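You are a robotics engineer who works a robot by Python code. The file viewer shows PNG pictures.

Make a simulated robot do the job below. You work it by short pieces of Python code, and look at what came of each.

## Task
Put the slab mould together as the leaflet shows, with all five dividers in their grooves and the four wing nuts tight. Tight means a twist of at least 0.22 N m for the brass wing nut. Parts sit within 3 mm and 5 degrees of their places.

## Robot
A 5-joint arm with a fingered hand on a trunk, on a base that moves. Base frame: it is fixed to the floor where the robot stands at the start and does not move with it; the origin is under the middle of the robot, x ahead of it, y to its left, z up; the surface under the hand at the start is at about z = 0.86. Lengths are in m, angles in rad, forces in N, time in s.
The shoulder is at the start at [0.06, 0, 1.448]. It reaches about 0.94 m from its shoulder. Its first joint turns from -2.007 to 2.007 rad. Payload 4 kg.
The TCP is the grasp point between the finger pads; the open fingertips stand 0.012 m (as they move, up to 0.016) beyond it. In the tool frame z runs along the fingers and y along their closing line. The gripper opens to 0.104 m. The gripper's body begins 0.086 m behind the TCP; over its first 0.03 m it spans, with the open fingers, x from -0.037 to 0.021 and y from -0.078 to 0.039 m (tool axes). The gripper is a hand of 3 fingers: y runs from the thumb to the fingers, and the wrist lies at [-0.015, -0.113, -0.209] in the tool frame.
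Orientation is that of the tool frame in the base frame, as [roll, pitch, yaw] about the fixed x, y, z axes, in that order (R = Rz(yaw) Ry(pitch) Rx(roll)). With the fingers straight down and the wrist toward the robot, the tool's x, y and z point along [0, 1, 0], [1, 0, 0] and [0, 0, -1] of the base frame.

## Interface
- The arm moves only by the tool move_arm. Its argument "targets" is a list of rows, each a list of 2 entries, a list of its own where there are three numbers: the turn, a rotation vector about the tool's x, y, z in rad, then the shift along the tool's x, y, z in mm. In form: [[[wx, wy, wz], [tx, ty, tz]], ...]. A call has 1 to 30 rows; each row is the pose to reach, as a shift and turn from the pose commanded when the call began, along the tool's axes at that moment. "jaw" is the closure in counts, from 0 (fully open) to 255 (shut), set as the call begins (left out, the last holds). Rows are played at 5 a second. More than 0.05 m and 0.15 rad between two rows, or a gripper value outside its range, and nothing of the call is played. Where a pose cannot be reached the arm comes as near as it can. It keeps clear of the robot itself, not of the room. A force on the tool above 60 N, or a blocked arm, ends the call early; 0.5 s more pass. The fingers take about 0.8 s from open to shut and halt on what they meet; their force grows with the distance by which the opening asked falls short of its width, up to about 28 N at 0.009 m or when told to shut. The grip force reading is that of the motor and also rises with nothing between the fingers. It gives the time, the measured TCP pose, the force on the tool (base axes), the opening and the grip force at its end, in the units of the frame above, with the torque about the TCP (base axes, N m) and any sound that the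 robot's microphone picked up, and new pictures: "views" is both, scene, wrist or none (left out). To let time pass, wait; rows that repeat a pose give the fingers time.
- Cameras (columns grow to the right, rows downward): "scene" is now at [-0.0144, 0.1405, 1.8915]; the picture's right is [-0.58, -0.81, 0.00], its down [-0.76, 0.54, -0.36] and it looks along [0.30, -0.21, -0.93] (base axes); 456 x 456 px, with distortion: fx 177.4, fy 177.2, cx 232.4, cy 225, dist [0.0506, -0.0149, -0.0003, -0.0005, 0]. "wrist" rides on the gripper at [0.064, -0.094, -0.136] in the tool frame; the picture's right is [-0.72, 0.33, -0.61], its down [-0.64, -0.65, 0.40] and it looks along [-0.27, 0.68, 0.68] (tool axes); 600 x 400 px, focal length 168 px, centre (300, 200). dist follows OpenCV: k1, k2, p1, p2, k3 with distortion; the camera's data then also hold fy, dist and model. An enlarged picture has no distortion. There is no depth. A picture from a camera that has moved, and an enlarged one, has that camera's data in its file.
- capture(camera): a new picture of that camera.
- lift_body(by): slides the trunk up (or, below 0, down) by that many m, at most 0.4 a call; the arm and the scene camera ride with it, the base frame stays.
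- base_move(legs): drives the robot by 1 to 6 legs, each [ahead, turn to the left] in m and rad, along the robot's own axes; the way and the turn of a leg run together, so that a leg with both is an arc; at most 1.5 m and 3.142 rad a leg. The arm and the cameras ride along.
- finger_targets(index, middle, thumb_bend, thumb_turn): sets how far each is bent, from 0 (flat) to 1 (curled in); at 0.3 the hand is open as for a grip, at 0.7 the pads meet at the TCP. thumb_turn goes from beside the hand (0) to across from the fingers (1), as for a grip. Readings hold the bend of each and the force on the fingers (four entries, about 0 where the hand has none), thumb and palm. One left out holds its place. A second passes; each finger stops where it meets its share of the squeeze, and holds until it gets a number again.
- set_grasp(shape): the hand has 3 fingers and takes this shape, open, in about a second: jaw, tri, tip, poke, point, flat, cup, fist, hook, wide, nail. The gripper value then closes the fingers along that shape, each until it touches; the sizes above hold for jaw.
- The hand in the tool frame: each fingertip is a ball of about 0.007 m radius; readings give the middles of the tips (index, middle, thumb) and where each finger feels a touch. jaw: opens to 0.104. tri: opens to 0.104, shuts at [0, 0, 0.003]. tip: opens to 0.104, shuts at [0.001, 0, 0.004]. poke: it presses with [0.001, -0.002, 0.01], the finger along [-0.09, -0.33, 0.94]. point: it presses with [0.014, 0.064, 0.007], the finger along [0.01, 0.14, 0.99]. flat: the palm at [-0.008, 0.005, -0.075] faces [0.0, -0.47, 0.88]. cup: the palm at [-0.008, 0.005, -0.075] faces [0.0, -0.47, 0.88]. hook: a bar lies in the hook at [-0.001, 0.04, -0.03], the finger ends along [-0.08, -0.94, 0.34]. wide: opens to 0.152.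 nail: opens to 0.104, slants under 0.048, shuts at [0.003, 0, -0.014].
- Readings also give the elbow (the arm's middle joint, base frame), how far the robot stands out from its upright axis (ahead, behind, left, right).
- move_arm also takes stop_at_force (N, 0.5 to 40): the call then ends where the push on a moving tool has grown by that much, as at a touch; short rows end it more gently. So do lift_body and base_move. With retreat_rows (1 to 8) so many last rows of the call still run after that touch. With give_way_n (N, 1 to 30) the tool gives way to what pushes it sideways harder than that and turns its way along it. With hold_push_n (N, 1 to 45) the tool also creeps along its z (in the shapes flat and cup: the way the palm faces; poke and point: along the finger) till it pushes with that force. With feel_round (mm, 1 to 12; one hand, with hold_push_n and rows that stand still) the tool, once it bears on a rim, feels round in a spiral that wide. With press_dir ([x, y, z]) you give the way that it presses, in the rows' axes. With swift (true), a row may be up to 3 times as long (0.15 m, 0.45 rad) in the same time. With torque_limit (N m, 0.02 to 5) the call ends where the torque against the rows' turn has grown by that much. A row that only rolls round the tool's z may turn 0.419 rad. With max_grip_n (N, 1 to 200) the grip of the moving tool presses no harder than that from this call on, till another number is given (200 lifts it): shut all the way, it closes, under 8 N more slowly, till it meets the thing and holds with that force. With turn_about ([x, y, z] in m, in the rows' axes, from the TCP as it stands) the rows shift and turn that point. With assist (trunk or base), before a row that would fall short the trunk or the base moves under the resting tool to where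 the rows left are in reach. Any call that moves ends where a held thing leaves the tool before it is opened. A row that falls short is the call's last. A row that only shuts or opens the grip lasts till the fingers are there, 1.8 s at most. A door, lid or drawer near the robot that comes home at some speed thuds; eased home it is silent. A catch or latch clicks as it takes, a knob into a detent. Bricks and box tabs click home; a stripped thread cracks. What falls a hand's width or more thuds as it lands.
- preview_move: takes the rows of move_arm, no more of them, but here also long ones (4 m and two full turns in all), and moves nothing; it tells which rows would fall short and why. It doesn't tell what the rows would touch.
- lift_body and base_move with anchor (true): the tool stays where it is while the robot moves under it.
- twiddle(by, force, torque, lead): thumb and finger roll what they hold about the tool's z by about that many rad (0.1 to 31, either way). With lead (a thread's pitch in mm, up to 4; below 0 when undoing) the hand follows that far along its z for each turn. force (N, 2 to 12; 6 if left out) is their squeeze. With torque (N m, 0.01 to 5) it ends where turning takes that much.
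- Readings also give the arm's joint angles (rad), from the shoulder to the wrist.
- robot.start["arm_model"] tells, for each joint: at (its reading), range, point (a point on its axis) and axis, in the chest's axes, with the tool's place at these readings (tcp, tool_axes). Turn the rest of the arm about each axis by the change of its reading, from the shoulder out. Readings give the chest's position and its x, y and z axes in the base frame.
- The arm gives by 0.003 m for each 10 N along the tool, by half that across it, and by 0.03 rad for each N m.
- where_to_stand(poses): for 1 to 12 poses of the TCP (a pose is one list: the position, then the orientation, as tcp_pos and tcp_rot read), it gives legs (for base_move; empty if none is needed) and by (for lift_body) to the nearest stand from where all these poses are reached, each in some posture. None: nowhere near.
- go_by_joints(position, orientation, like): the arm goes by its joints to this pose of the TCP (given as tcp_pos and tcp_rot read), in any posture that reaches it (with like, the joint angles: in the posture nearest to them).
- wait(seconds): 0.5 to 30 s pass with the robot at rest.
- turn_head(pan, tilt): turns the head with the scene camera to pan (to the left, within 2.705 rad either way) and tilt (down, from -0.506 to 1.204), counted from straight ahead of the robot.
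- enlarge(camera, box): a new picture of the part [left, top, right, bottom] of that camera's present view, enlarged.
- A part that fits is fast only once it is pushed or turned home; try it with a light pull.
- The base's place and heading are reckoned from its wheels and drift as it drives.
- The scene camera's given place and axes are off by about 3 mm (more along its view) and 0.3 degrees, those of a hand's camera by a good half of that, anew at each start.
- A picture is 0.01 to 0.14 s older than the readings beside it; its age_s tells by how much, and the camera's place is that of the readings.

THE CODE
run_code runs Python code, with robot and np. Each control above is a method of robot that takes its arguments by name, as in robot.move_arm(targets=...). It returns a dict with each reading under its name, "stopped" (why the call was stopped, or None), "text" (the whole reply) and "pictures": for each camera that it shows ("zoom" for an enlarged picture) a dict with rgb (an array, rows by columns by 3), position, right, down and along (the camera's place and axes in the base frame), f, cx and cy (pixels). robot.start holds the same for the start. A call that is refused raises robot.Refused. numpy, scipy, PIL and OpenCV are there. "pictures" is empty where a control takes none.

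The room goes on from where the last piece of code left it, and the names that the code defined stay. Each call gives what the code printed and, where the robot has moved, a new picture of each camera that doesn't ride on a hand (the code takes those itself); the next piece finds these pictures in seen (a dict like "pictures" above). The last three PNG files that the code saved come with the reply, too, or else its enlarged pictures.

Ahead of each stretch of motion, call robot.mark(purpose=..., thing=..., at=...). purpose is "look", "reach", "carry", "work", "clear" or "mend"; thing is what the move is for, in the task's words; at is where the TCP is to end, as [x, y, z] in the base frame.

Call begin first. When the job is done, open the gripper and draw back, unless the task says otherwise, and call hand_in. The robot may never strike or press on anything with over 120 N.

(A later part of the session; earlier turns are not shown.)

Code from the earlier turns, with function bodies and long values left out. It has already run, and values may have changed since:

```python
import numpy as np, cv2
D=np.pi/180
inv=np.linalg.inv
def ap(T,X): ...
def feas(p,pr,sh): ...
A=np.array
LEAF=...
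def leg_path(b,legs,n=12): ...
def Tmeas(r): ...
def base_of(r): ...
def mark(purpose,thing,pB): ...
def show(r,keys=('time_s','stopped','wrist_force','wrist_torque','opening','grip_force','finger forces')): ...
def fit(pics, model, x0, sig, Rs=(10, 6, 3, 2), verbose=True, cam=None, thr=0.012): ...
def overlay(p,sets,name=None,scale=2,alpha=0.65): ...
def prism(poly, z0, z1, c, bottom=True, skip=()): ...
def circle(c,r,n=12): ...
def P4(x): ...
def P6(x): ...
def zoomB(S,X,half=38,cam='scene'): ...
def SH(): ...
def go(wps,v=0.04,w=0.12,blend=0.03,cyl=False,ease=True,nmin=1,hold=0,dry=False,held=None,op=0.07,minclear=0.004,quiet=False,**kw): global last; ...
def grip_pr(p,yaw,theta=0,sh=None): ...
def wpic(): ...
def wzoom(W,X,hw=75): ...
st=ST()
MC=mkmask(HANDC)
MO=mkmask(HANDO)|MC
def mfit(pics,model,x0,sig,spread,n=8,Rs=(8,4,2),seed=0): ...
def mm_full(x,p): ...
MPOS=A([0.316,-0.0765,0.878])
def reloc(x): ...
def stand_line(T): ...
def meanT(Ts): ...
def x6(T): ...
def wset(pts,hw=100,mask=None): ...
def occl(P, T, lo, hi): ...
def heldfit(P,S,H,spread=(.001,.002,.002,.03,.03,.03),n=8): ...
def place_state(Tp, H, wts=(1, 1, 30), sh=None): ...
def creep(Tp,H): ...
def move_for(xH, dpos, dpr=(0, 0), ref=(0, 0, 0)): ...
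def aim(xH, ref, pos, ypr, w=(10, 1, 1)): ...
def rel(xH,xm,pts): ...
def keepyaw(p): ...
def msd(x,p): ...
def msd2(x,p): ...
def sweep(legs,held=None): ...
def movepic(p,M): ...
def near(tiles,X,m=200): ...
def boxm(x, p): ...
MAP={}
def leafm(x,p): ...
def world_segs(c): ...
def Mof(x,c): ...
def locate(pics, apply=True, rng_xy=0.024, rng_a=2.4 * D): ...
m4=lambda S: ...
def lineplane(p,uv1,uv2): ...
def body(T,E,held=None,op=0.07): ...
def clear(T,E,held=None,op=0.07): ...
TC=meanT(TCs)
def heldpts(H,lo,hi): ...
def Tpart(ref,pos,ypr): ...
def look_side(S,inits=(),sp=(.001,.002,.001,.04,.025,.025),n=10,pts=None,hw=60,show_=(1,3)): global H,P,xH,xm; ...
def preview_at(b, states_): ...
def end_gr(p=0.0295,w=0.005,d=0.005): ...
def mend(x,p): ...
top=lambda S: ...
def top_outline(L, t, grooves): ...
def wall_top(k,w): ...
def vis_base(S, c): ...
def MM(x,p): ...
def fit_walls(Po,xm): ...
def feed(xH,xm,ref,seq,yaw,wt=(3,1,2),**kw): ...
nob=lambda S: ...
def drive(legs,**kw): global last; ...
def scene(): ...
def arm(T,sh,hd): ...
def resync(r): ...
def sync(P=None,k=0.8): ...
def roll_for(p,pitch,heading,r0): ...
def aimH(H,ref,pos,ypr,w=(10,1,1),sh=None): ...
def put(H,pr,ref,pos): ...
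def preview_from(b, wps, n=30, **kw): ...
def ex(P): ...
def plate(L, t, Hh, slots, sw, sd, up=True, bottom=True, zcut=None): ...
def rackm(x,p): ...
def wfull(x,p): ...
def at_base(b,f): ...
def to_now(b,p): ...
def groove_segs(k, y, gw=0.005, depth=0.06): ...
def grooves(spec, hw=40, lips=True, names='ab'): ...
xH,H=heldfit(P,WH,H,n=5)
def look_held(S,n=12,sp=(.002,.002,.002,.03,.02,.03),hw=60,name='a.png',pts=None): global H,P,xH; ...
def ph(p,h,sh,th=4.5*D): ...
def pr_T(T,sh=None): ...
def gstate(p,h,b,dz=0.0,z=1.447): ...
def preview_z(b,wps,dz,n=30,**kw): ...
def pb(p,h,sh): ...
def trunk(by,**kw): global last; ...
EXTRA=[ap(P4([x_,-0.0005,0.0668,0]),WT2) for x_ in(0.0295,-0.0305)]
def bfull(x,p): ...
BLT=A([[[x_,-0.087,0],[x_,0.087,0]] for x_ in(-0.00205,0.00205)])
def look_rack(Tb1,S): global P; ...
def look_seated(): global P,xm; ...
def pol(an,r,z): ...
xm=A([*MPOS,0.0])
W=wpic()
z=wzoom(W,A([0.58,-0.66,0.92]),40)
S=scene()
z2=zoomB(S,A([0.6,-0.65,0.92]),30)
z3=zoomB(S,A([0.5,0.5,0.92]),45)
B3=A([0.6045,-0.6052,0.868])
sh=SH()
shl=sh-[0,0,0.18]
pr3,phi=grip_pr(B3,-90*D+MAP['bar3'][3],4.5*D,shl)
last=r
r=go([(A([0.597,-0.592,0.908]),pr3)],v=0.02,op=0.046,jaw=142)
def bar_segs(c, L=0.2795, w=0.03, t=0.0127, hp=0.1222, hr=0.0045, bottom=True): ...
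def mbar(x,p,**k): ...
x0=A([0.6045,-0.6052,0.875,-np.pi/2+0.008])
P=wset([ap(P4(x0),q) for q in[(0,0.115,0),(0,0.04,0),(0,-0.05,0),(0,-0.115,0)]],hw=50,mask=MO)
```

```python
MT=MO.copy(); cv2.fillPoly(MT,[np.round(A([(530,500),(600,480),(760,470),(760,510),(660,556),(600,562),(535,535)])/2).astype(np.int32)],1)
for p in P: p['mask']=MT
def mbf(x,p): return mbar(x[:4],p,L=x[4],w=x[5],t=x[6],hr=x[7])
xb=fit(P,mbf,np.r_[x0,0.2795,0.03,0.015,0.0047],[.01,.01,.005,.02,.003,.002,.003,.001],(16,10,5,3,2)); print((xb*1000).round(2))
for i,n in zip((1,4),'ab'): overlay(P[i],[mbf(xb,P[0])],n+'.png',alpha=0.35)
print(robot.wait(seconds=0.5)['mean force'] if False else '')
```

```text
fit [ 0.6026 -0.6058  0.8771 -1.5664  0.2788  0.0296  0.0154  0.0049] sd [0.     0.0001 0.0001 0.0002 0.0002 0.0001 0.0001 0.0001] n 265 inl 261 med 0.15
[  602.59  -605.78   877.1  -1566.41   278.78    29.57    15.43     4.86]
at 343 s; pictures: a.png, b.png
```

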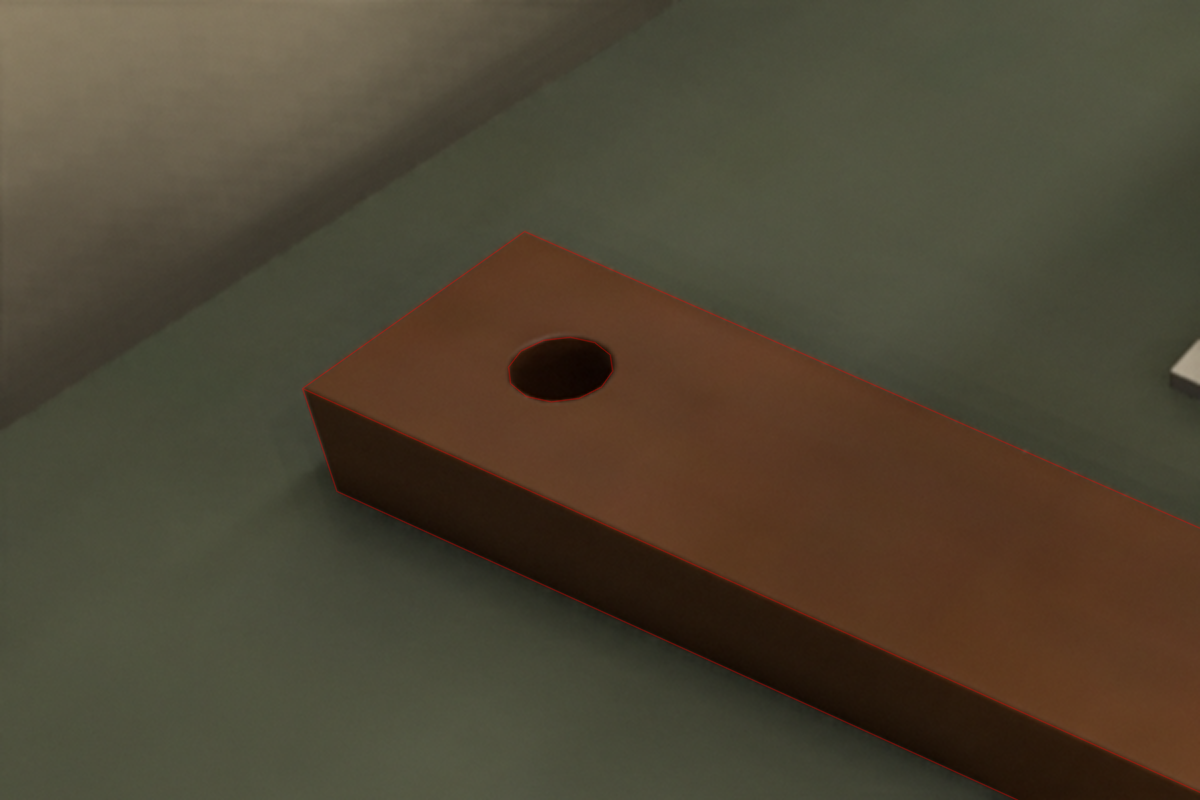

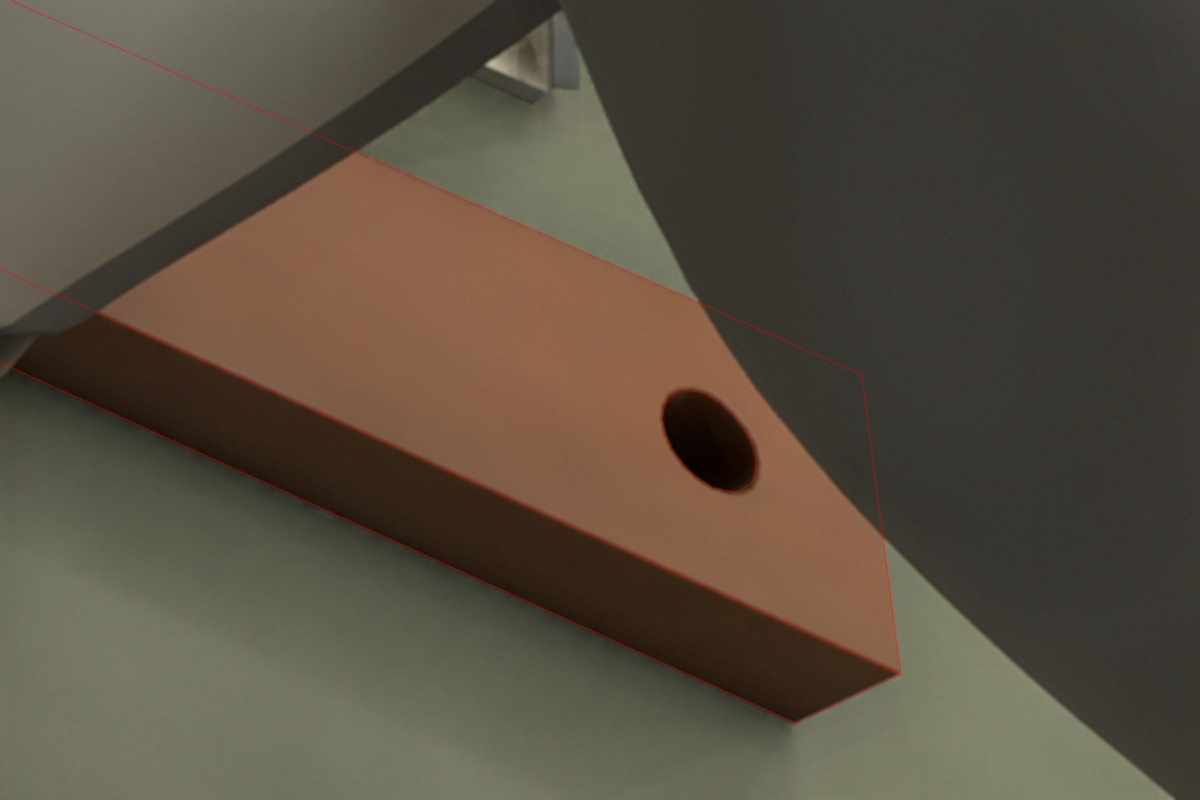

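```python
BD=dict(L=0.2790,w=0.0297,t=0.0154,hr=0.00485); Tbar=P4(xb[:4]); sync(P,0.7)
def pinch_at(c,yaw,theta,off=(0,-0.0005,0.0037)):
    g=A(c,float)
    for i in range(3): pr,phi=grip_pr(g,yaw,theta); g=A(c)-feas(g,pr,SH())[:3,:3]@A(off)
    return g,pr,phi
g,pr,phi=pinch_at(ap(Tbar,[0,0,-0.0065]),xb[3],3.5*D); print(g,phi/D)
r=go([(g+[-0.001,0.002,0.02],pr),(g,pr)],v=0.008,blend=0.005,op=0.046,stop_at_force=5)
if not r['stopped']:
    r=go([(st.p,None)],jaw=255,max_grip_n=14,quiet=True); show(r); print(r['fingertips'])
    H=inv(Tmeas(r))@Tbar; BOX=((-0.015,-0.14,-0.0155),(0.015,0.14,0)); HP=heldpts(H,*BOX)
    mark('carry','bar',MPOS+[0,-0.1438,0.08])
    r=go([(st.p+[0,0.003,0.02],None),(st.p+[-0.02,0.045,0.06],None)],v=0.018,blend=0.008,op=0.03,held=HP)
    LOOK=[(0,0.115,0),(0,0.04,0),(0,-0.05,0),(0,-0.115,0)]; ENDS=[(0,0.1222,-0.0154),(0,0,-0.0154),(0,-0.1222,-0.0154)]
    BARS=bar_segs(ap(inv(H),TC[:3,3]),**BD); MC0=MC; MC=MT
    look_held(BARS,hw=50)
```

```text
sync mm [ 2.3  1.2 -1. ]
[ 0.601  -0.6061  0.8739] 26.27971600354572
rows 7 Lmax 0.674 qmin [ 1.22  1.42  0.74 -0.08  0.65] qmax [1.23 1.57 0.96 0.01 0.65] {'splitter leaflet': 0.035, 'mailer leaflet': 0.011}
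tcp [ 0.6021 -0.6037  0.8742] rpy [ 26.29  -3.42 -89.55] base [0.1298 0.0577] 9.23 chest z 1.2925 {'time_s': 344.7, 'stopped': None, 'wrist_force': [0.0, 0.6, 4.6], 'wrist_torque': [0.1, -0.07, 0.06], 'opening': 0.0456, 'grip_force': 0.1, 'finger forces': [0.0, 0.0, 0.0, 0.0, 4.0, 0.0]}
   touch : [None, None, [-0.0051, -0.0339, 0.0108]]
   joints allow a turn about the tool's z of : [0.0, 0.0]
  meas-cmd mm [1.2 2.3 0.3] deg [ 0.08 -0.01  0.2 ] q [1.222 1.567 0.731 0.019 0.646]
tcp [ 0.6013 -0.6038  0.874 ] rpy [ 26.17  -3.27 -89.7 ] base [0.1302 0.0575] 9.23 chest z 1.2924 {'time_s': 346.4, 'stopped': None, 'wrist_force': [0.2, 0.9, 1.6], 'wrist_torque': [0.05, -0.05, -0.02], 'opening': 0.023, 'grip_force': 13.9, 'finger forces': [9.7, 0.2, 0.0, 0.0, 12.2, 0.1]}
   mean force : [0.44, 0.55, 2.6]
   touch : [[0.0016, 0.013, 0.0034], None, [-0.0005, -0.0192, 0.0051]]
   joints allow a turn about the tool's z of : [0.0, 0.0]
[[0.0003, 0.0171, 0.0037], [-0.0096, -0.0027, -0.0522], [0.0014, -0.0229, 0.0032]]
rows 7 Lmax 0.671 qmin [ 1.22  1.24  0.77 -0.17  0.65] qmax [1.23 1.54 1.24 0.   0.65] {'splitter leaflet': 0.036, 'mailer leaflet': 0.013, 'wall': 0.03}
tcp [ 0.581  -0.56    0.9339] rpy [ 26.35  -3.37 -89.47] base [0.1302 0.0579] 9.23 chest z 1.2924 {'time_s': 348.2, 'stopped': None, 'wrist_force': [-0.3, -1.1, -1.3], 'wrist_torque': [-0.02, 0.02, 0.03], 'opening': 0.022, 'grip_force': 13.9, 'finger forces': [12.9, 0.1, 0.1, 0.2, 13.0, 0.0]}
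   touch : [[0.0006, 0.0124, 0.0039], None, [0.0013, -0.0173, 0.0028]]
   joints allow a turn about the tool's z of : [0.0, 0.0]
  meas-cmd mm [ 0.   1.1 -0. ] deg [ 0.13 -0.07 -0.05] q [ 1.218  1.244  1.243 -0.171  0.648]
fit [ 0.5816 -0.5577  0.937  -1.5578  0.0141 -0.0061] sd [0.0002 0.0001 0.0002 0.0014 0.0024 0.002 ] n 214 inl 212 med 0.17
  scores [187, 187, 187] in-hand change mm [-5.1  0.7 -0.2] deg [ 0.54 -0.2   0.26] ypr [-89.26   0.81  -0.35]
at 348 s; pictures: scene, a.png
```

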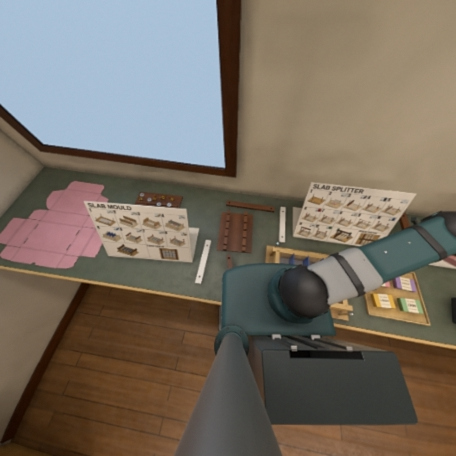

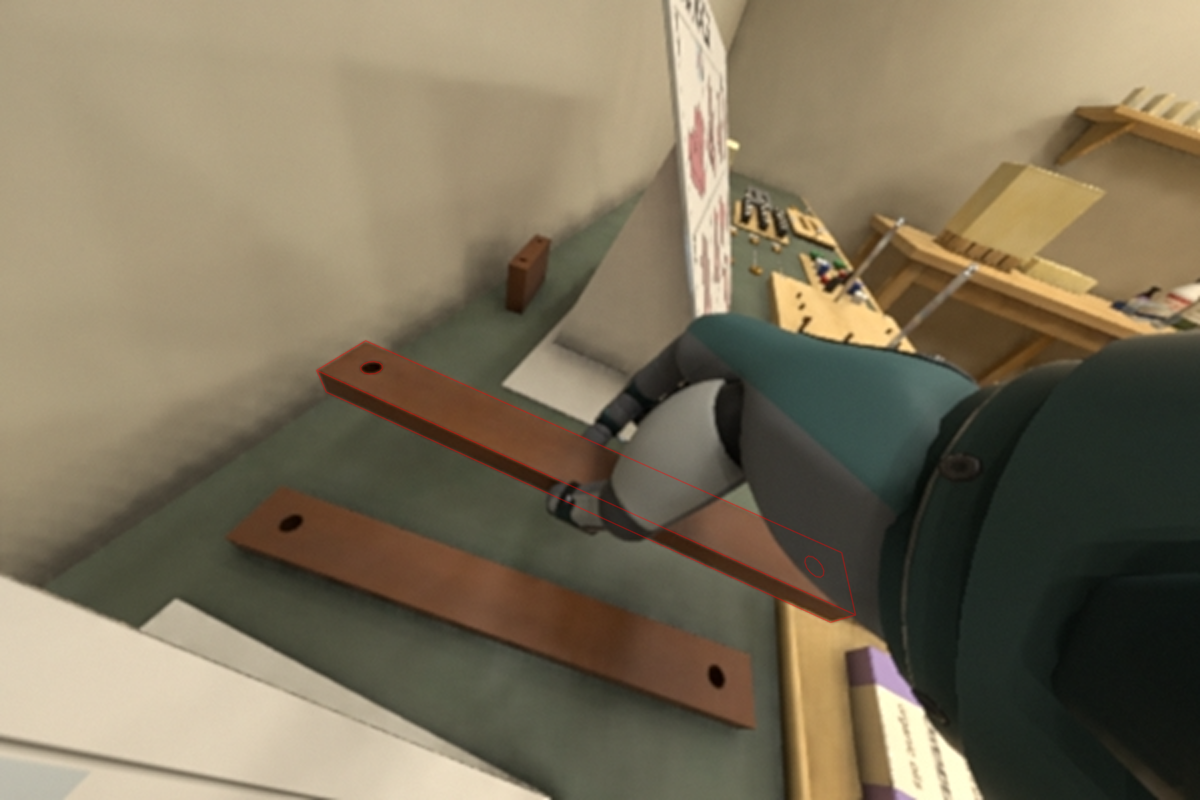

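```python
TR=MPOS+[0,-0.1438,0]
Tp=Tpart(ENDS[1],TR+[0,0,0.0692],(-90,0.0,0)); d,lat=creep(Tp,H); b1=leg_path(st.base,[[d,0]],1)[-1]; print(d,b1)
dz=0.10
class tmpz:
    def __init__(s,dz): s.dz=dz
    def __enter__(s): global last; s.l=last; s.p=st.p.copy(); last=dict(last); c=list(last['chest position']); c[2]+=s.dz; last['chest position']=c; st.p=st.p+[0,0,s.dz]
    def __exit__(s,*a): global last; last=s.l; st.p=s.p
with tmpz(dz):
    p1,pr1=at_base(b1,lambda:aimH(H,ENDS[1],TR+[0,0,0.112],(-90,0,0),(6,1,1))); pn=to_now(b1,p1); print(pn)
    wps=[(A([0.46,-0.52,1.025]),None),(A([0.42,-0.33,1.012]),pr1),(pn,pr1)]
    go(wps,v=0.035,blend=0.04,held=HP,op=0.03,dry=True)
    preview_from(b1,[(p1,pr1),(p1-[0,0,0.045],pr1)])
    for z in (0,0.03,0.06): 
        T=feas(st.p-[0,0,z],st.pr,SH()); print({k:round(v,3) for k,v in clear(T,None,HP,0.03).items() if v<0.1})
```

```text
-0.06422839482364391 [0.0672 0.0469 0.1612]
aim [ 0.314  -0.2233  1.0025] [2.328 0.636] part ypr [-90.   0.   0.]
[ 0.3774 -0.213   1.0025]
rows 15 Lmax 0.598 qmin [ 1.23  1.    1.3  -1.34  0.64] qmax [ 1.34  1.22  2.54 -0.2   0.65] {'splitter leaflet': 0.03, 'mailer leaflet': 0.055, 'wall': 0.062}
every row is in reach
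fingertips at the last pose, as now bent (base frame): [[0.007, -0.333, 0.899], [-0.004, -0.293, 0.951], [0.034, -0.305, 0.899]]
rows 12 Lmax 0.573 qmin [ 1.22  1.    1.43 -1.38  0.64] qmax [ 1.24  1.28  2.52 -0.28  0.64] {'mailer leaflet': 0.092}
   every row is in reach
{'splitter leaflet': np.float64(0.086), 'mailer leaflet': np.float64(0.045), 'wall': np.float64(0.05)}
{'splitter leaflet': np.float64(0.077), 'mailer leaflet': np.float64(0.036), 'wall': np.float64(0.05)}
{'splitter leaflet': np.float64(0.069), 'mailer leaflet': np.float64(0.033), 'wall': np.float64(0.05)}
at 348 s; pictures: scene
```

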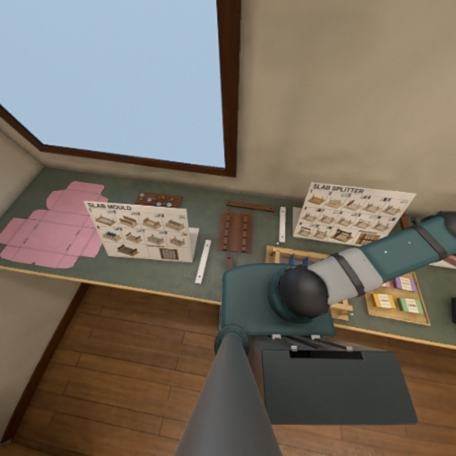

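```python
r=trunk(0.115)
p1,pr1=at_base(b1,lambda:aimH(H,ENDS[1],TR+[0,0,0.112],(-90,0,0),(6,1,1))); pn=to_now(b1,p1)
r=go([(A([0.46,-0.52,1.035]),None),(A([0.42,-0.33,1.015]),pr1),(pn,pr1)],v=0.035,blend=0.04,held=HP,op=0.03)
look_held(BARS,hw=50,name=None)
d,lat=creep(Tp,H); print(d)
if abs(d+0.064)<0.03: r=drive([[d,0]])
PART=BARS; look_side(BARS,show_=(0,1,4),n=5,hw=50)
```

```text
tcp [ 0.5819 -0.5591  1.0478] rpy [ 26.35  -3.37 -89.47] base [0.1292 0.0574] 9.23 chest z 1.4058 {'time_s': 350.2, 'stopped': None, 'wrist_force': [-0.1, 0.0, -1.1], 'opening': 0.022}
   touch : [[-0.0003, 0.0125, 0.0039], None, [0.0009, -0.0168, 0.0026]]
  meas-cmd mm [ 1.   2.  -1.1] deg [ 0.13 -0.07 -0.05] q [ 1.216  1.241  1.244 -0.169  0.649]
aim [ 0.314  -0.2233  1.0025] [2.328 0.636] part ypr [-90.   0.   0.]
rows 15 Lmax 0.598 qmin [ 1.23  1.02  1.3  -1.35  0.64] qmax [ 1.34  1.22  2.51 -0.2   0.65] {'splitter leaflet': 0.033, 'mailer leaflet': 0.06, 'wall': 0.062}
tcp [ 0.3779 -0.2125  1.003 ] rpy [ 25.76  -3.02 -90.24] base [0.1291 0.0577] 9.23 chest z 1.4059 {'time_s': 353.6, 'stopped': None, 'wrist_force': [0.0, -0.5, -0.7], 'wrist_torque': [-0.02, 0.02, -0.02], 'opening': 0.0216, 'grip_force': 13.7, 'finger forces': [12.9, 0.0, 0.0, 0.0, 12.9, 0.1]}
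   touch : [[0.0, 0.0131, 0.0041], None, [0.0009, -0.0162, 0.0033]]
   joints allow a turn about the tool's z of : [0.0, 0.0]
  meas-cmd mm [0.5 0.5 0.5] deg [ 0.05 -0.13 -0.05] q [ 1.237  1.173  2.505 -1.349  0.639]
fit [ 0.3776 -0.2115  1.007  -1.578   0.0019  0.0019] sd [0.0003 0.     0.0001 0.0013 0.0021 0.002 ] n 232 inl 218 med 0.21
  scores [184, 187, 187] in-hand change mm [-0.2  0.2  0.1] deg [ 0.15  0.02 -0.4 ] ypr [-90.41   0.11   0.11]
-0.06613676481335458
  odometry minus plan mm [-2.7  0.3] deg -0.01
tcp [ 0.3134 -0.2234  1.0027] rpy [ 25.64  -2.82 -90.06] base [0.0653 0.0466] 9.23 chest z 1.4055 {'time_s': 354.9, 'stopped': None, 'wrist_force': [-0.2, -0.2, -1.0], 'opening': 0.0216, 'grip_force': 14.2}
   touch : [[-0.0003, 0.0136, 0.0037], None, [0.0003, -0.0165, 0.0032]]
fit [ 0.316  -0.2216  1.0067 -1.5771  0.0062  0.0017] sd [0.0003 0.     0.0001 0.0012 0.002  0.0019] n 232 inl 225 med 0.16
  in-hand change mm [-0. -0.  0.] deg [ 0.11 -0.07 -0.04]
fit [ 0.3183 -0.0766  0.8795 -0.0016] sd [0.0001 0.0001 0.0001 0.0004] n 217 inl 170 med 0.34
  rel mould mm [[120.2, -145.6, 112.5], [-2.0, -145.0, 111.8], [-124.2, -144.5, 111.0]] ypr [-90.27   0.35   0.1 ]
at 355 s; pictures: scene, a.png, b.png, c.png
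```

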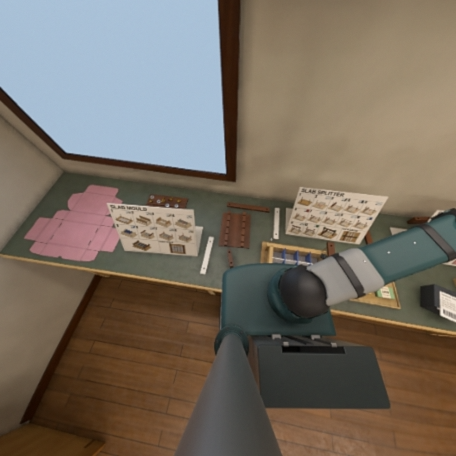

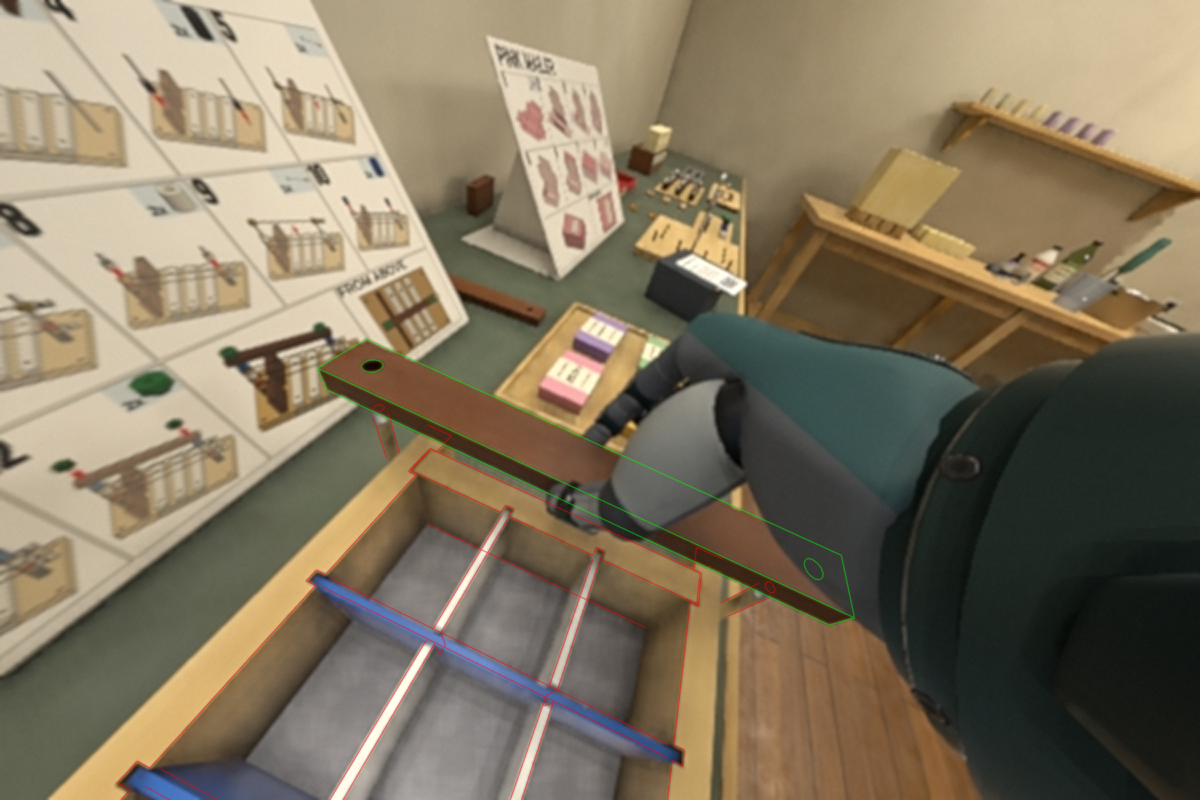

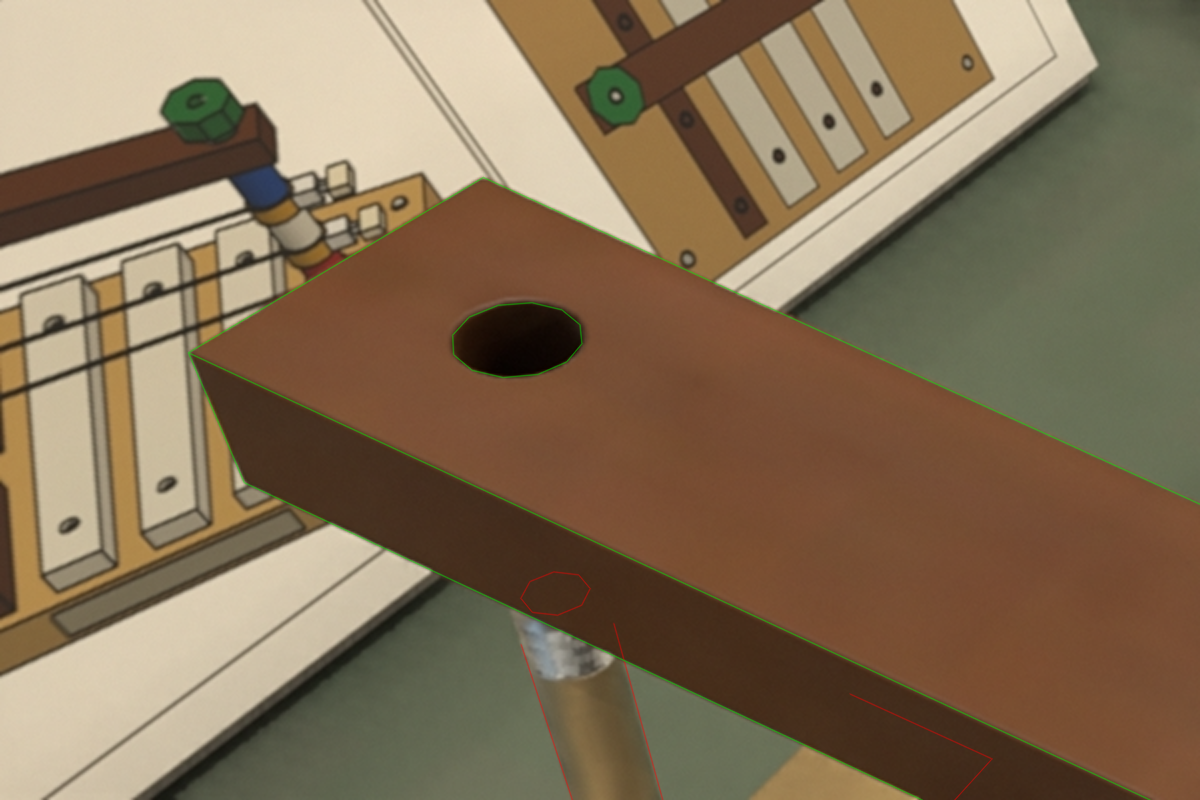

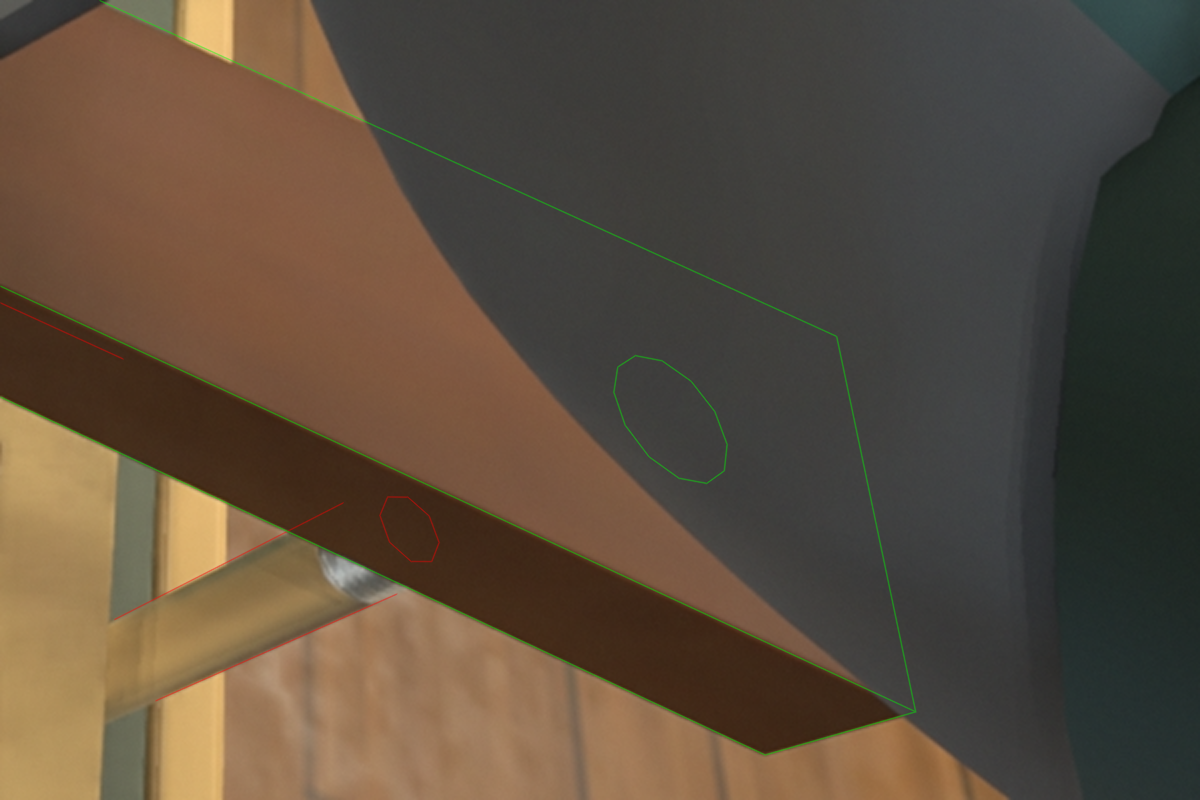

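```python
r=feed(xH,xm,ENDS[1],[(0,-143.8,100,0,0),(0,-143.8,86,0,0)],-90.0,wt=(6,1,1),v=0.004,w=0.02,op=0.03,stop_at_force=4)
look_side(BARS,show_=(1,4),n=4,hw=50)
```

```text
ypr [-90.1   0.4   0.2]   ypr [-90.1   0.4   0.2]
rows 7 Lmax 0.309 qmin [ 1.23  1.19  2.44 -1.37  0.64] qmax [ 1.24  1.26  2.5  -1.36  0.64] {}
tcp [ 0.317  -0.2229  0.9759] rpy [ 25.82  -2.76 -89.93] base [0.0677 0.047 ] 9.23 chest z 1.406 {'time_s': 356.7, 'stopped': None, 'wrist_force': [-0.8, -0.3, -0.7], 'wrist_torque': [-0.01, 0.0, -0.01], 'opening': 0.0216, 'grip_force': 14.1, 'finger forces': [13.0, 0.1, 0.0, 0.0, 13.0, 0.1]}
   touch : [[0.0, 0.0133, 0.0041], None, [0.0005, -0.0164, 0.0037]]
   joints allow a turn about the tool's z of : [0.0, 0.0]
  meas-cmd mm [ 2.9 -0.5 -0.8] deg [ 0.18 -0.12 -0.02] q [ 1.23   1.262  2.438 -1.37   0.644]
fit [ 0.3175 -0.2206  0.9799 -1.5741  0.0085  0.0044] sd [0.0003 0.     0.0001 0.0013 0.0021 0.0021] n 232 inl 214 med 0.23
  in-hand change mm [ 0.  -0.1 -0. ] deg [0.09 0.1  0.02]
fit [ 0.3172 -0.0771  0.8789 -0.0015] sd [0.0001 0.0001 0.0001 0.0004] n 198 inl 144 med 0.43
  rel mould mm [[122.8, -143.6, 86.7], [0.6, -143.4, 85.6], [-121.6, -143.2, 84.6]] ypr [-90.1    0.49   0.25]
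at 357 s; pictures: scene, a.png, b.png
```

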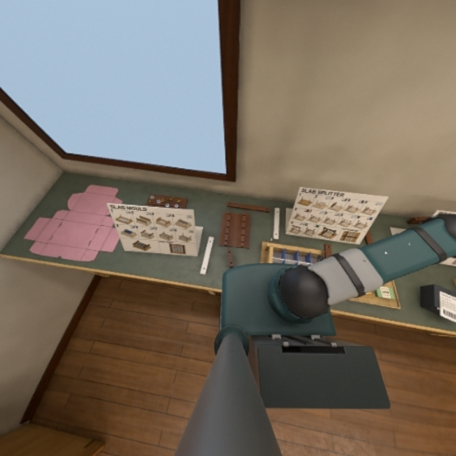

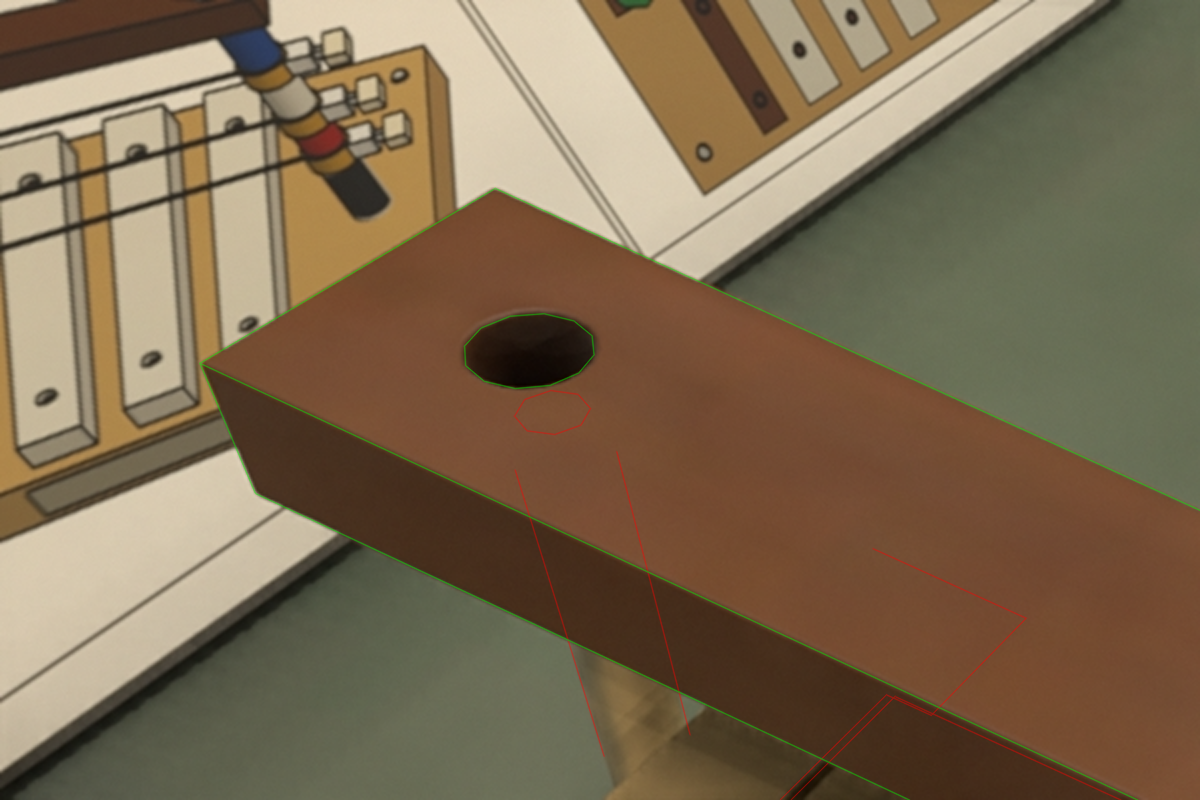

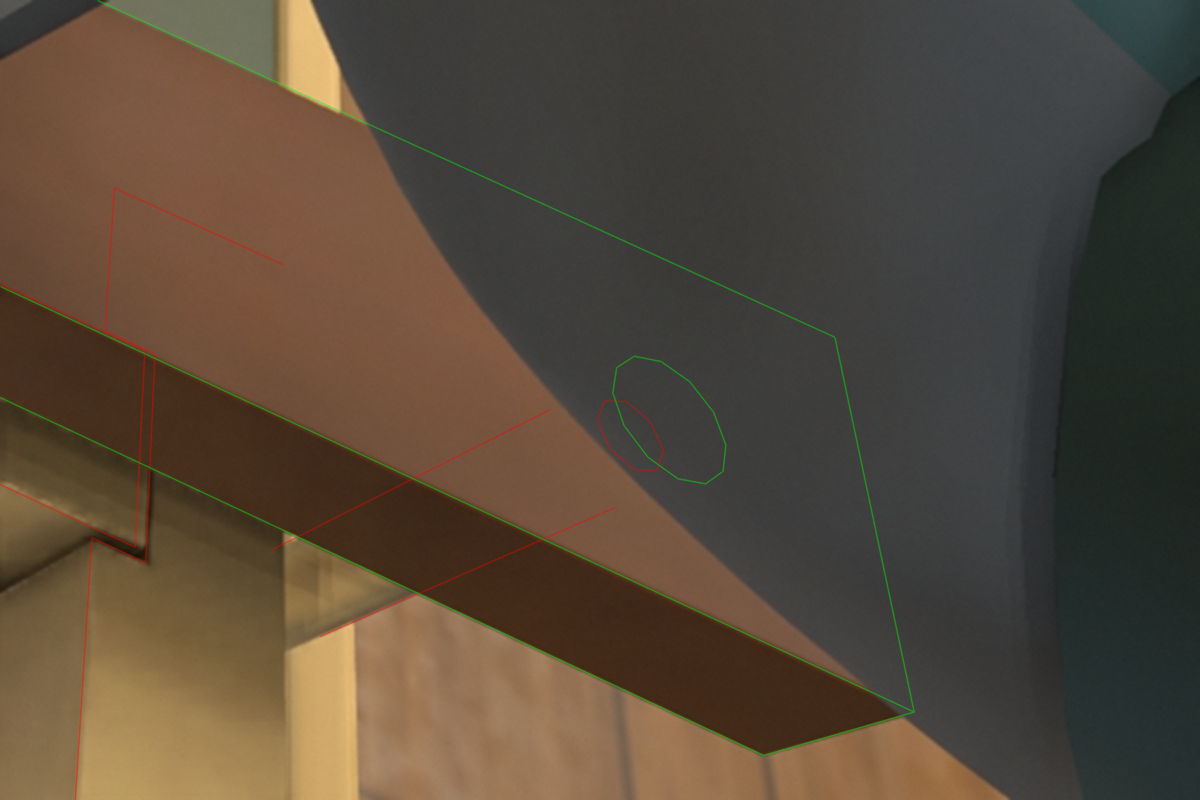

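```python
p0=st.p.copy()
r=go([(p0+[-0.0004,-0.0002,-0.019],None)],v=0.004,blend=0,ease=False,op=0.03,stop_at_force=5)
look_side(BARS,show_=(1,4),n=4,hw=50)
```

```text
rows 5 Lmax 0.325 qmin [ 1.23  1.28  2.39 -1.38  0.64] qmax [ 1.23  1.33  2.43 -1.38  0.64] {}
tcp [ 0.3175 -0.2237  0.9604] rpy [ 25.88  -2.87 -89.93] base [0.0677 0.0472] 9.23 chest z 1.4059 {'time_s': 358.5, 'stopped': "stopped in row 5: the force on the tool changed by as much as was asked; the commanded pose now lies on the row's line, as far along as the tool got", 'wrist_force': [0.6, 0.1, 0.7], 'wrist_torque': [-0.02, 0.01, -0.01], 'opening': 0.0216, 'grip_force': 13.8, 'finger forces': [13.5, 0.1, 0.0, 0.0, 13.4, 0.0]}
   touch : [[0.0001, 0.0126, 0.0041], None, [0.0016, -0.0166, 0.0032]]
   joints allow a turn about the tool's z of : [0.0, 0.0]
   stopped in row 5 : the force on the tool changed by as much as was asked; the commanded pose now lies on the row's line, as far along as the tool got
  meas-cmd mm [0. 0. 0.] deg [-0.04  0.08 -0.12] q [ 1.23   1.311  2.396 -1.377  0.642]
fit [ 0.3182 -0.2209  0.9651 -1.575  -0.004   0.0045] sd [0.0003 0.     0.0001 0.0016 0.0026 0.0021] n 228 inl 216 med 0.20
  in-hand change mm [0.1 0.4 0.3] deg [-0.8   0.01 -0.1 ]
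fit [ 0.3175 -0.0756  0.8794 -0.0015] sd [0.0001 0.0001 0.0001 0.0013] n 148 inl 129 med 0.33
  rel mould mm [[123.0, -145.5, 69.8], [0.8, -145.2, 70.3], [-121.4, -144.8, 70.8]] ypr [-90.16  -0.23   0.26]
at 358 s; pictures: scene, a.png, b.png
```

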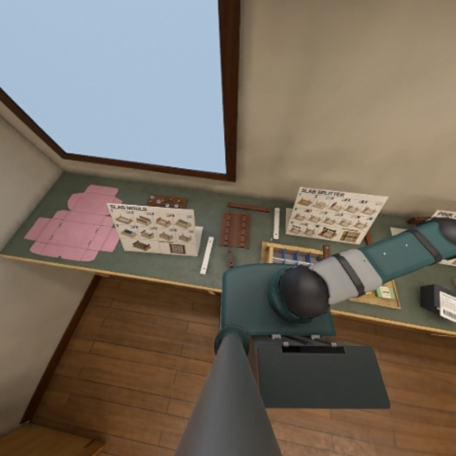

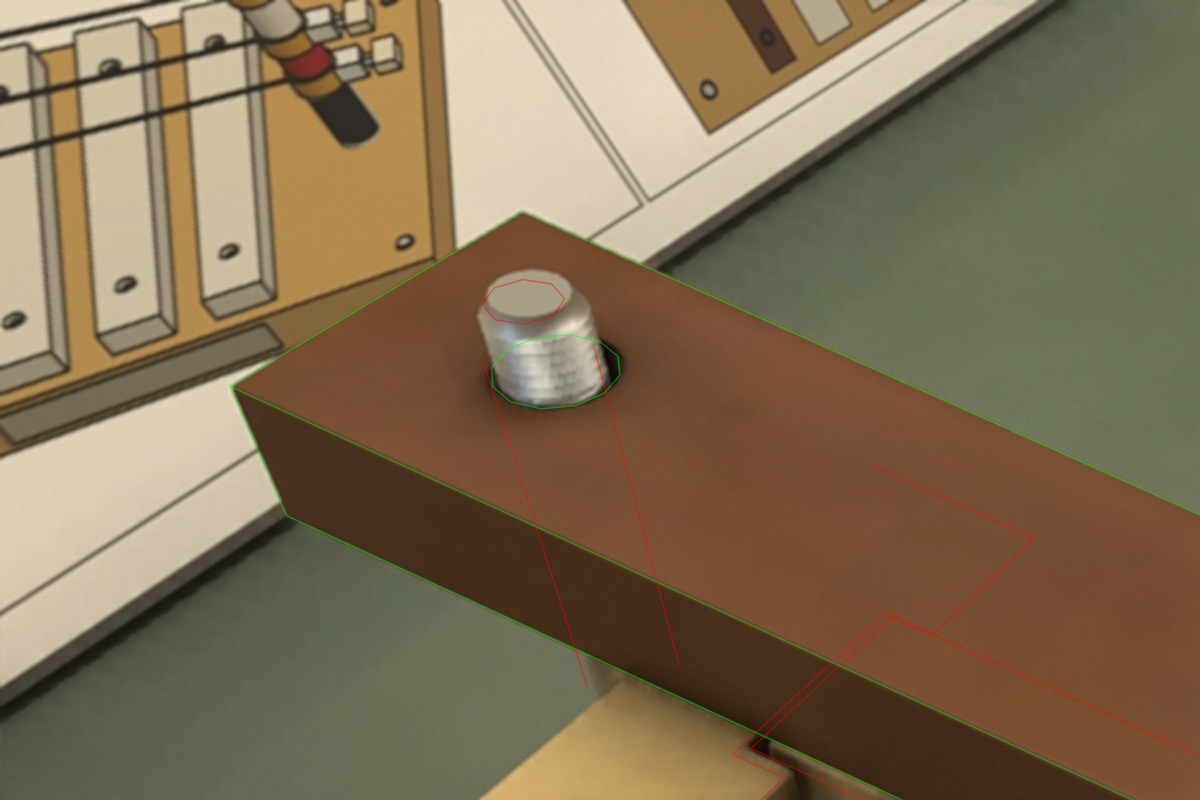

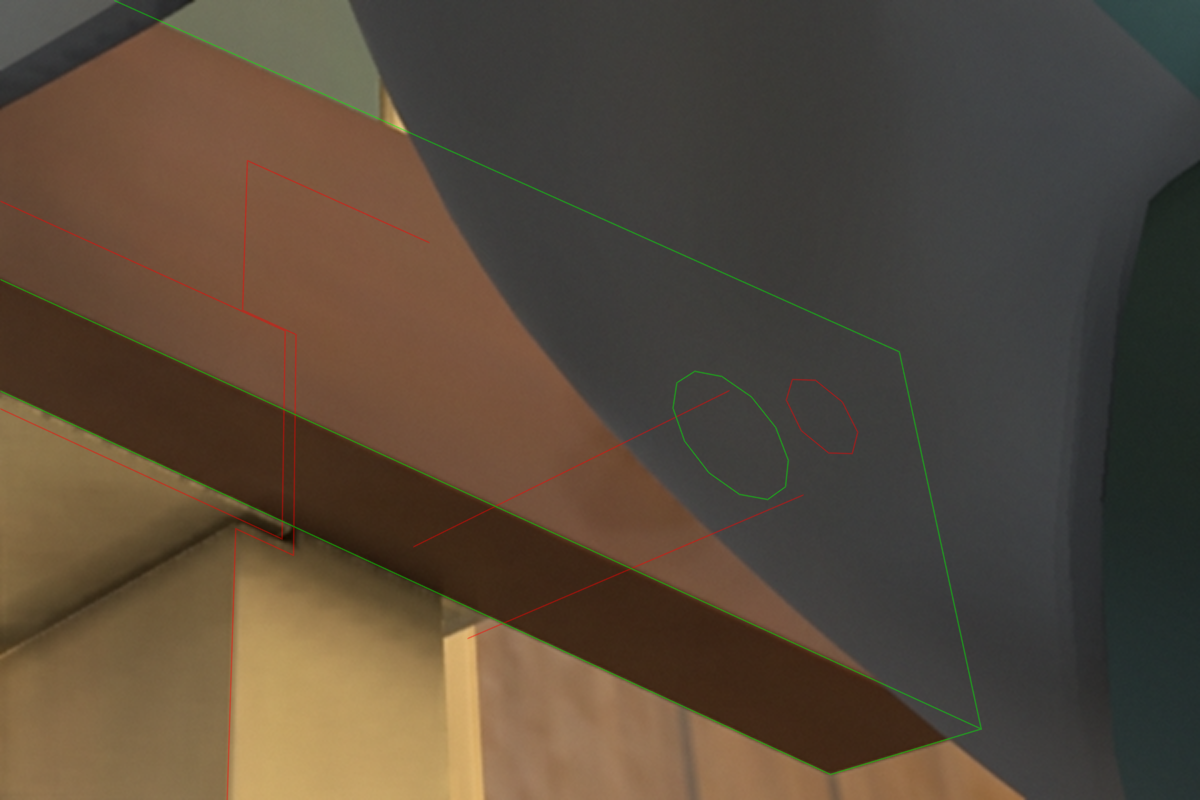

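```python
sync(P,0.5); M=reloc(xm); xm=A([*MPOS,0.0]); st.base=base_of(last); MAP.pop('bar3',None)
sh=SH(); B1=A([0.6869,0.2159,0.8765]); g,pr,phi=pinch_at(B1+[0,0,0.034],-0.0054+1.0*D,3.5*D); print(g,pr,phi/D)
mark('clear','bar',st.p+[0,0,0.05])
r=go([(st.p,None)],nmin=2,jaw=142,quiet=True)
mark('reach','bar',B1)
r=go([(st.p+[0,0,0.05],None),(A([0.47,-0.03,1.01]),(st.pr+pr)/2),(g+[-0.04,-0.03,0.045],pr),(g,pr)],v=0.045,blend=0.03,op=0.046)
x0=A([*B1,-0.0054])
P=wset([ap(P4(x0),q) for q in[(0,0.115,0),(0,0.04,0),(0,-0.05,0),(0,-0.115,0)]],hw=50,mask=MT)
mb=lambda x,p:mbar(x,p,**BD)
xb=mfit(P[:1],mb,x0,[.01,.01,.002,.02],[.003,.003,.001,.005],n=8); xb=fit(P,mb,xb,[.01,.01,.005,.02],(8,4,2))
overlay(P[0],[mb(xb,P[0])],'a.png',alpha=0.35); overlay(P[2],[mb(xb,P[0])],'b.png',alpha=0.35);
```

```text
sync mm [-0.9 -0.1  0.7]
[0.6872 0.2152 0.9142] [2.414  0.2801] 10.613537753380255
rows 19 Lmax 0.538 qmin [-0.07  1.07  1.6  -1.37  0.28] qmax [ 1.23  1.34  2.55 -0.52  0.65] {'splitter leaflet': 0.061, 'wall': 0.026}
would fall short: row 5, 6, 7, 8, 9, 10, 11, 12, 13, 14, 15, 16, 17, 18, 19 (row 5: the arm would meet the robot's body; short by 0.005 m and 0.017 rad; another posture of the arm reaches the last pose; with assist the robot looks for a place from which the rows are in reach)
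fingertips at the last pose, as now bent (base frame): [[0.558, -0.23, 0.911], [0.518, -0.219, 0.958], [0.512, -0.19, 0.908]]
Traceback (most recent call last):
  File "code156", line 6, in <module>
    r=go([(st.p+[0,0,0.05],None),(A([0.47,-0.03,1.01]),(st.pr+pr)/2),(g+[-0.04,-0.03,0.045],pr),(g,pr)],v=0.045,blend=0.03,op=0.046)
Exception: would fall short
at 360 s; pictures: scene
```

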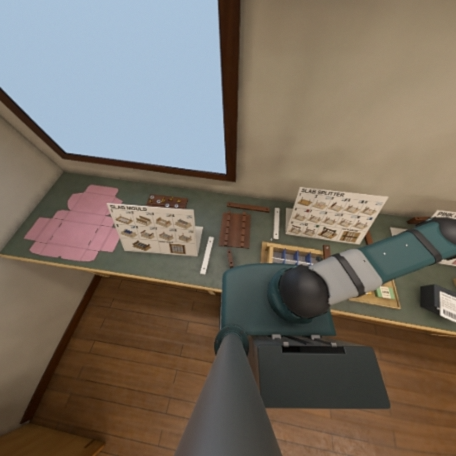

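```python
r=go([(st.p+[0.005,-0.005,0.045],None),(pol(-35,0.41,1.005),st.pr+(pr-st.pr)*0.4),(pol(-5,0.44,1.0),pr),(g+[-0.04,-0.02,0.04],pr),(g,pr)],v=0.045,blend=0.025,cyl=True,op=0.046)
x0=A([*B1,-0.0054])
P=wset([ap(P4(x0),q) for q in[(0,0.115,0),(0,0.04,0),(0,-0.05,0),(0,-0.115,0)]],hw=50,mask=MT)
mb=lambda x,p:mbar(x,p,**BD)
xb=mfit(P[:1],mb,x0,[.01,.01,.002,.02],[.003,.003,.001,.005],n=8); xb=fit(P,mb,xb,[.01,.01,.005,.02],(8,4,2))
overlay(P[0],[mb(xb,P[0])],'a.png',alpha=0.35); overlay(P[2],[mb(xb,P[0])],'b.png',alpha=0.35);
```

```text
rows 19 Lmax 0.538 qmin [-0.07  1.02  1.6  -1.36  0.28] qmax [ 1.23  1.34  2.48 -0.52  0.65] {'splitter leaflet': 0.021, 'wall': 0.026}
tcp [0.6841 0.2197 0.9127] rpy [10.39 -3.08  1.23] base [0.0659 0.046 ] 9.32 chest z 1.406 {'time_s': 364.3, 'stopped': None, 'wrist_force': [0.0, 0.1, -0.4], 'wrist_torque': [-0.01, 0.01, -0.01], 'opening': 0.0451, 'grip_force': 0.1, 'finger forces': [0.0, 0.0, 0.0, 0.0, 0.0, 0.0]}
   joints allow a turn about the tool's z of : [0.0, 0.0]
  meas-cmd mm [-3.   4.5 -1.5] deg [-0.23  0.42  0.52] q [-0.079  1.333  1.595 -0.506  0.278]
scores [34, 34, 33, 33, 33, 33, 33, 33]
fit [ 0.6858  0.2181  0.8775 -0.0063] sd [0.0005 0.0008 0.0009 0.0026] n 41 inl 41 med 0.30
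fit [ 0.6855  0.2181  0.878  -0.0063] sd [0.     0.     0.0001 0.0002] n 277 inl 273 med 0.18
at 364 s; pictures: scene, a.png, b.png
```

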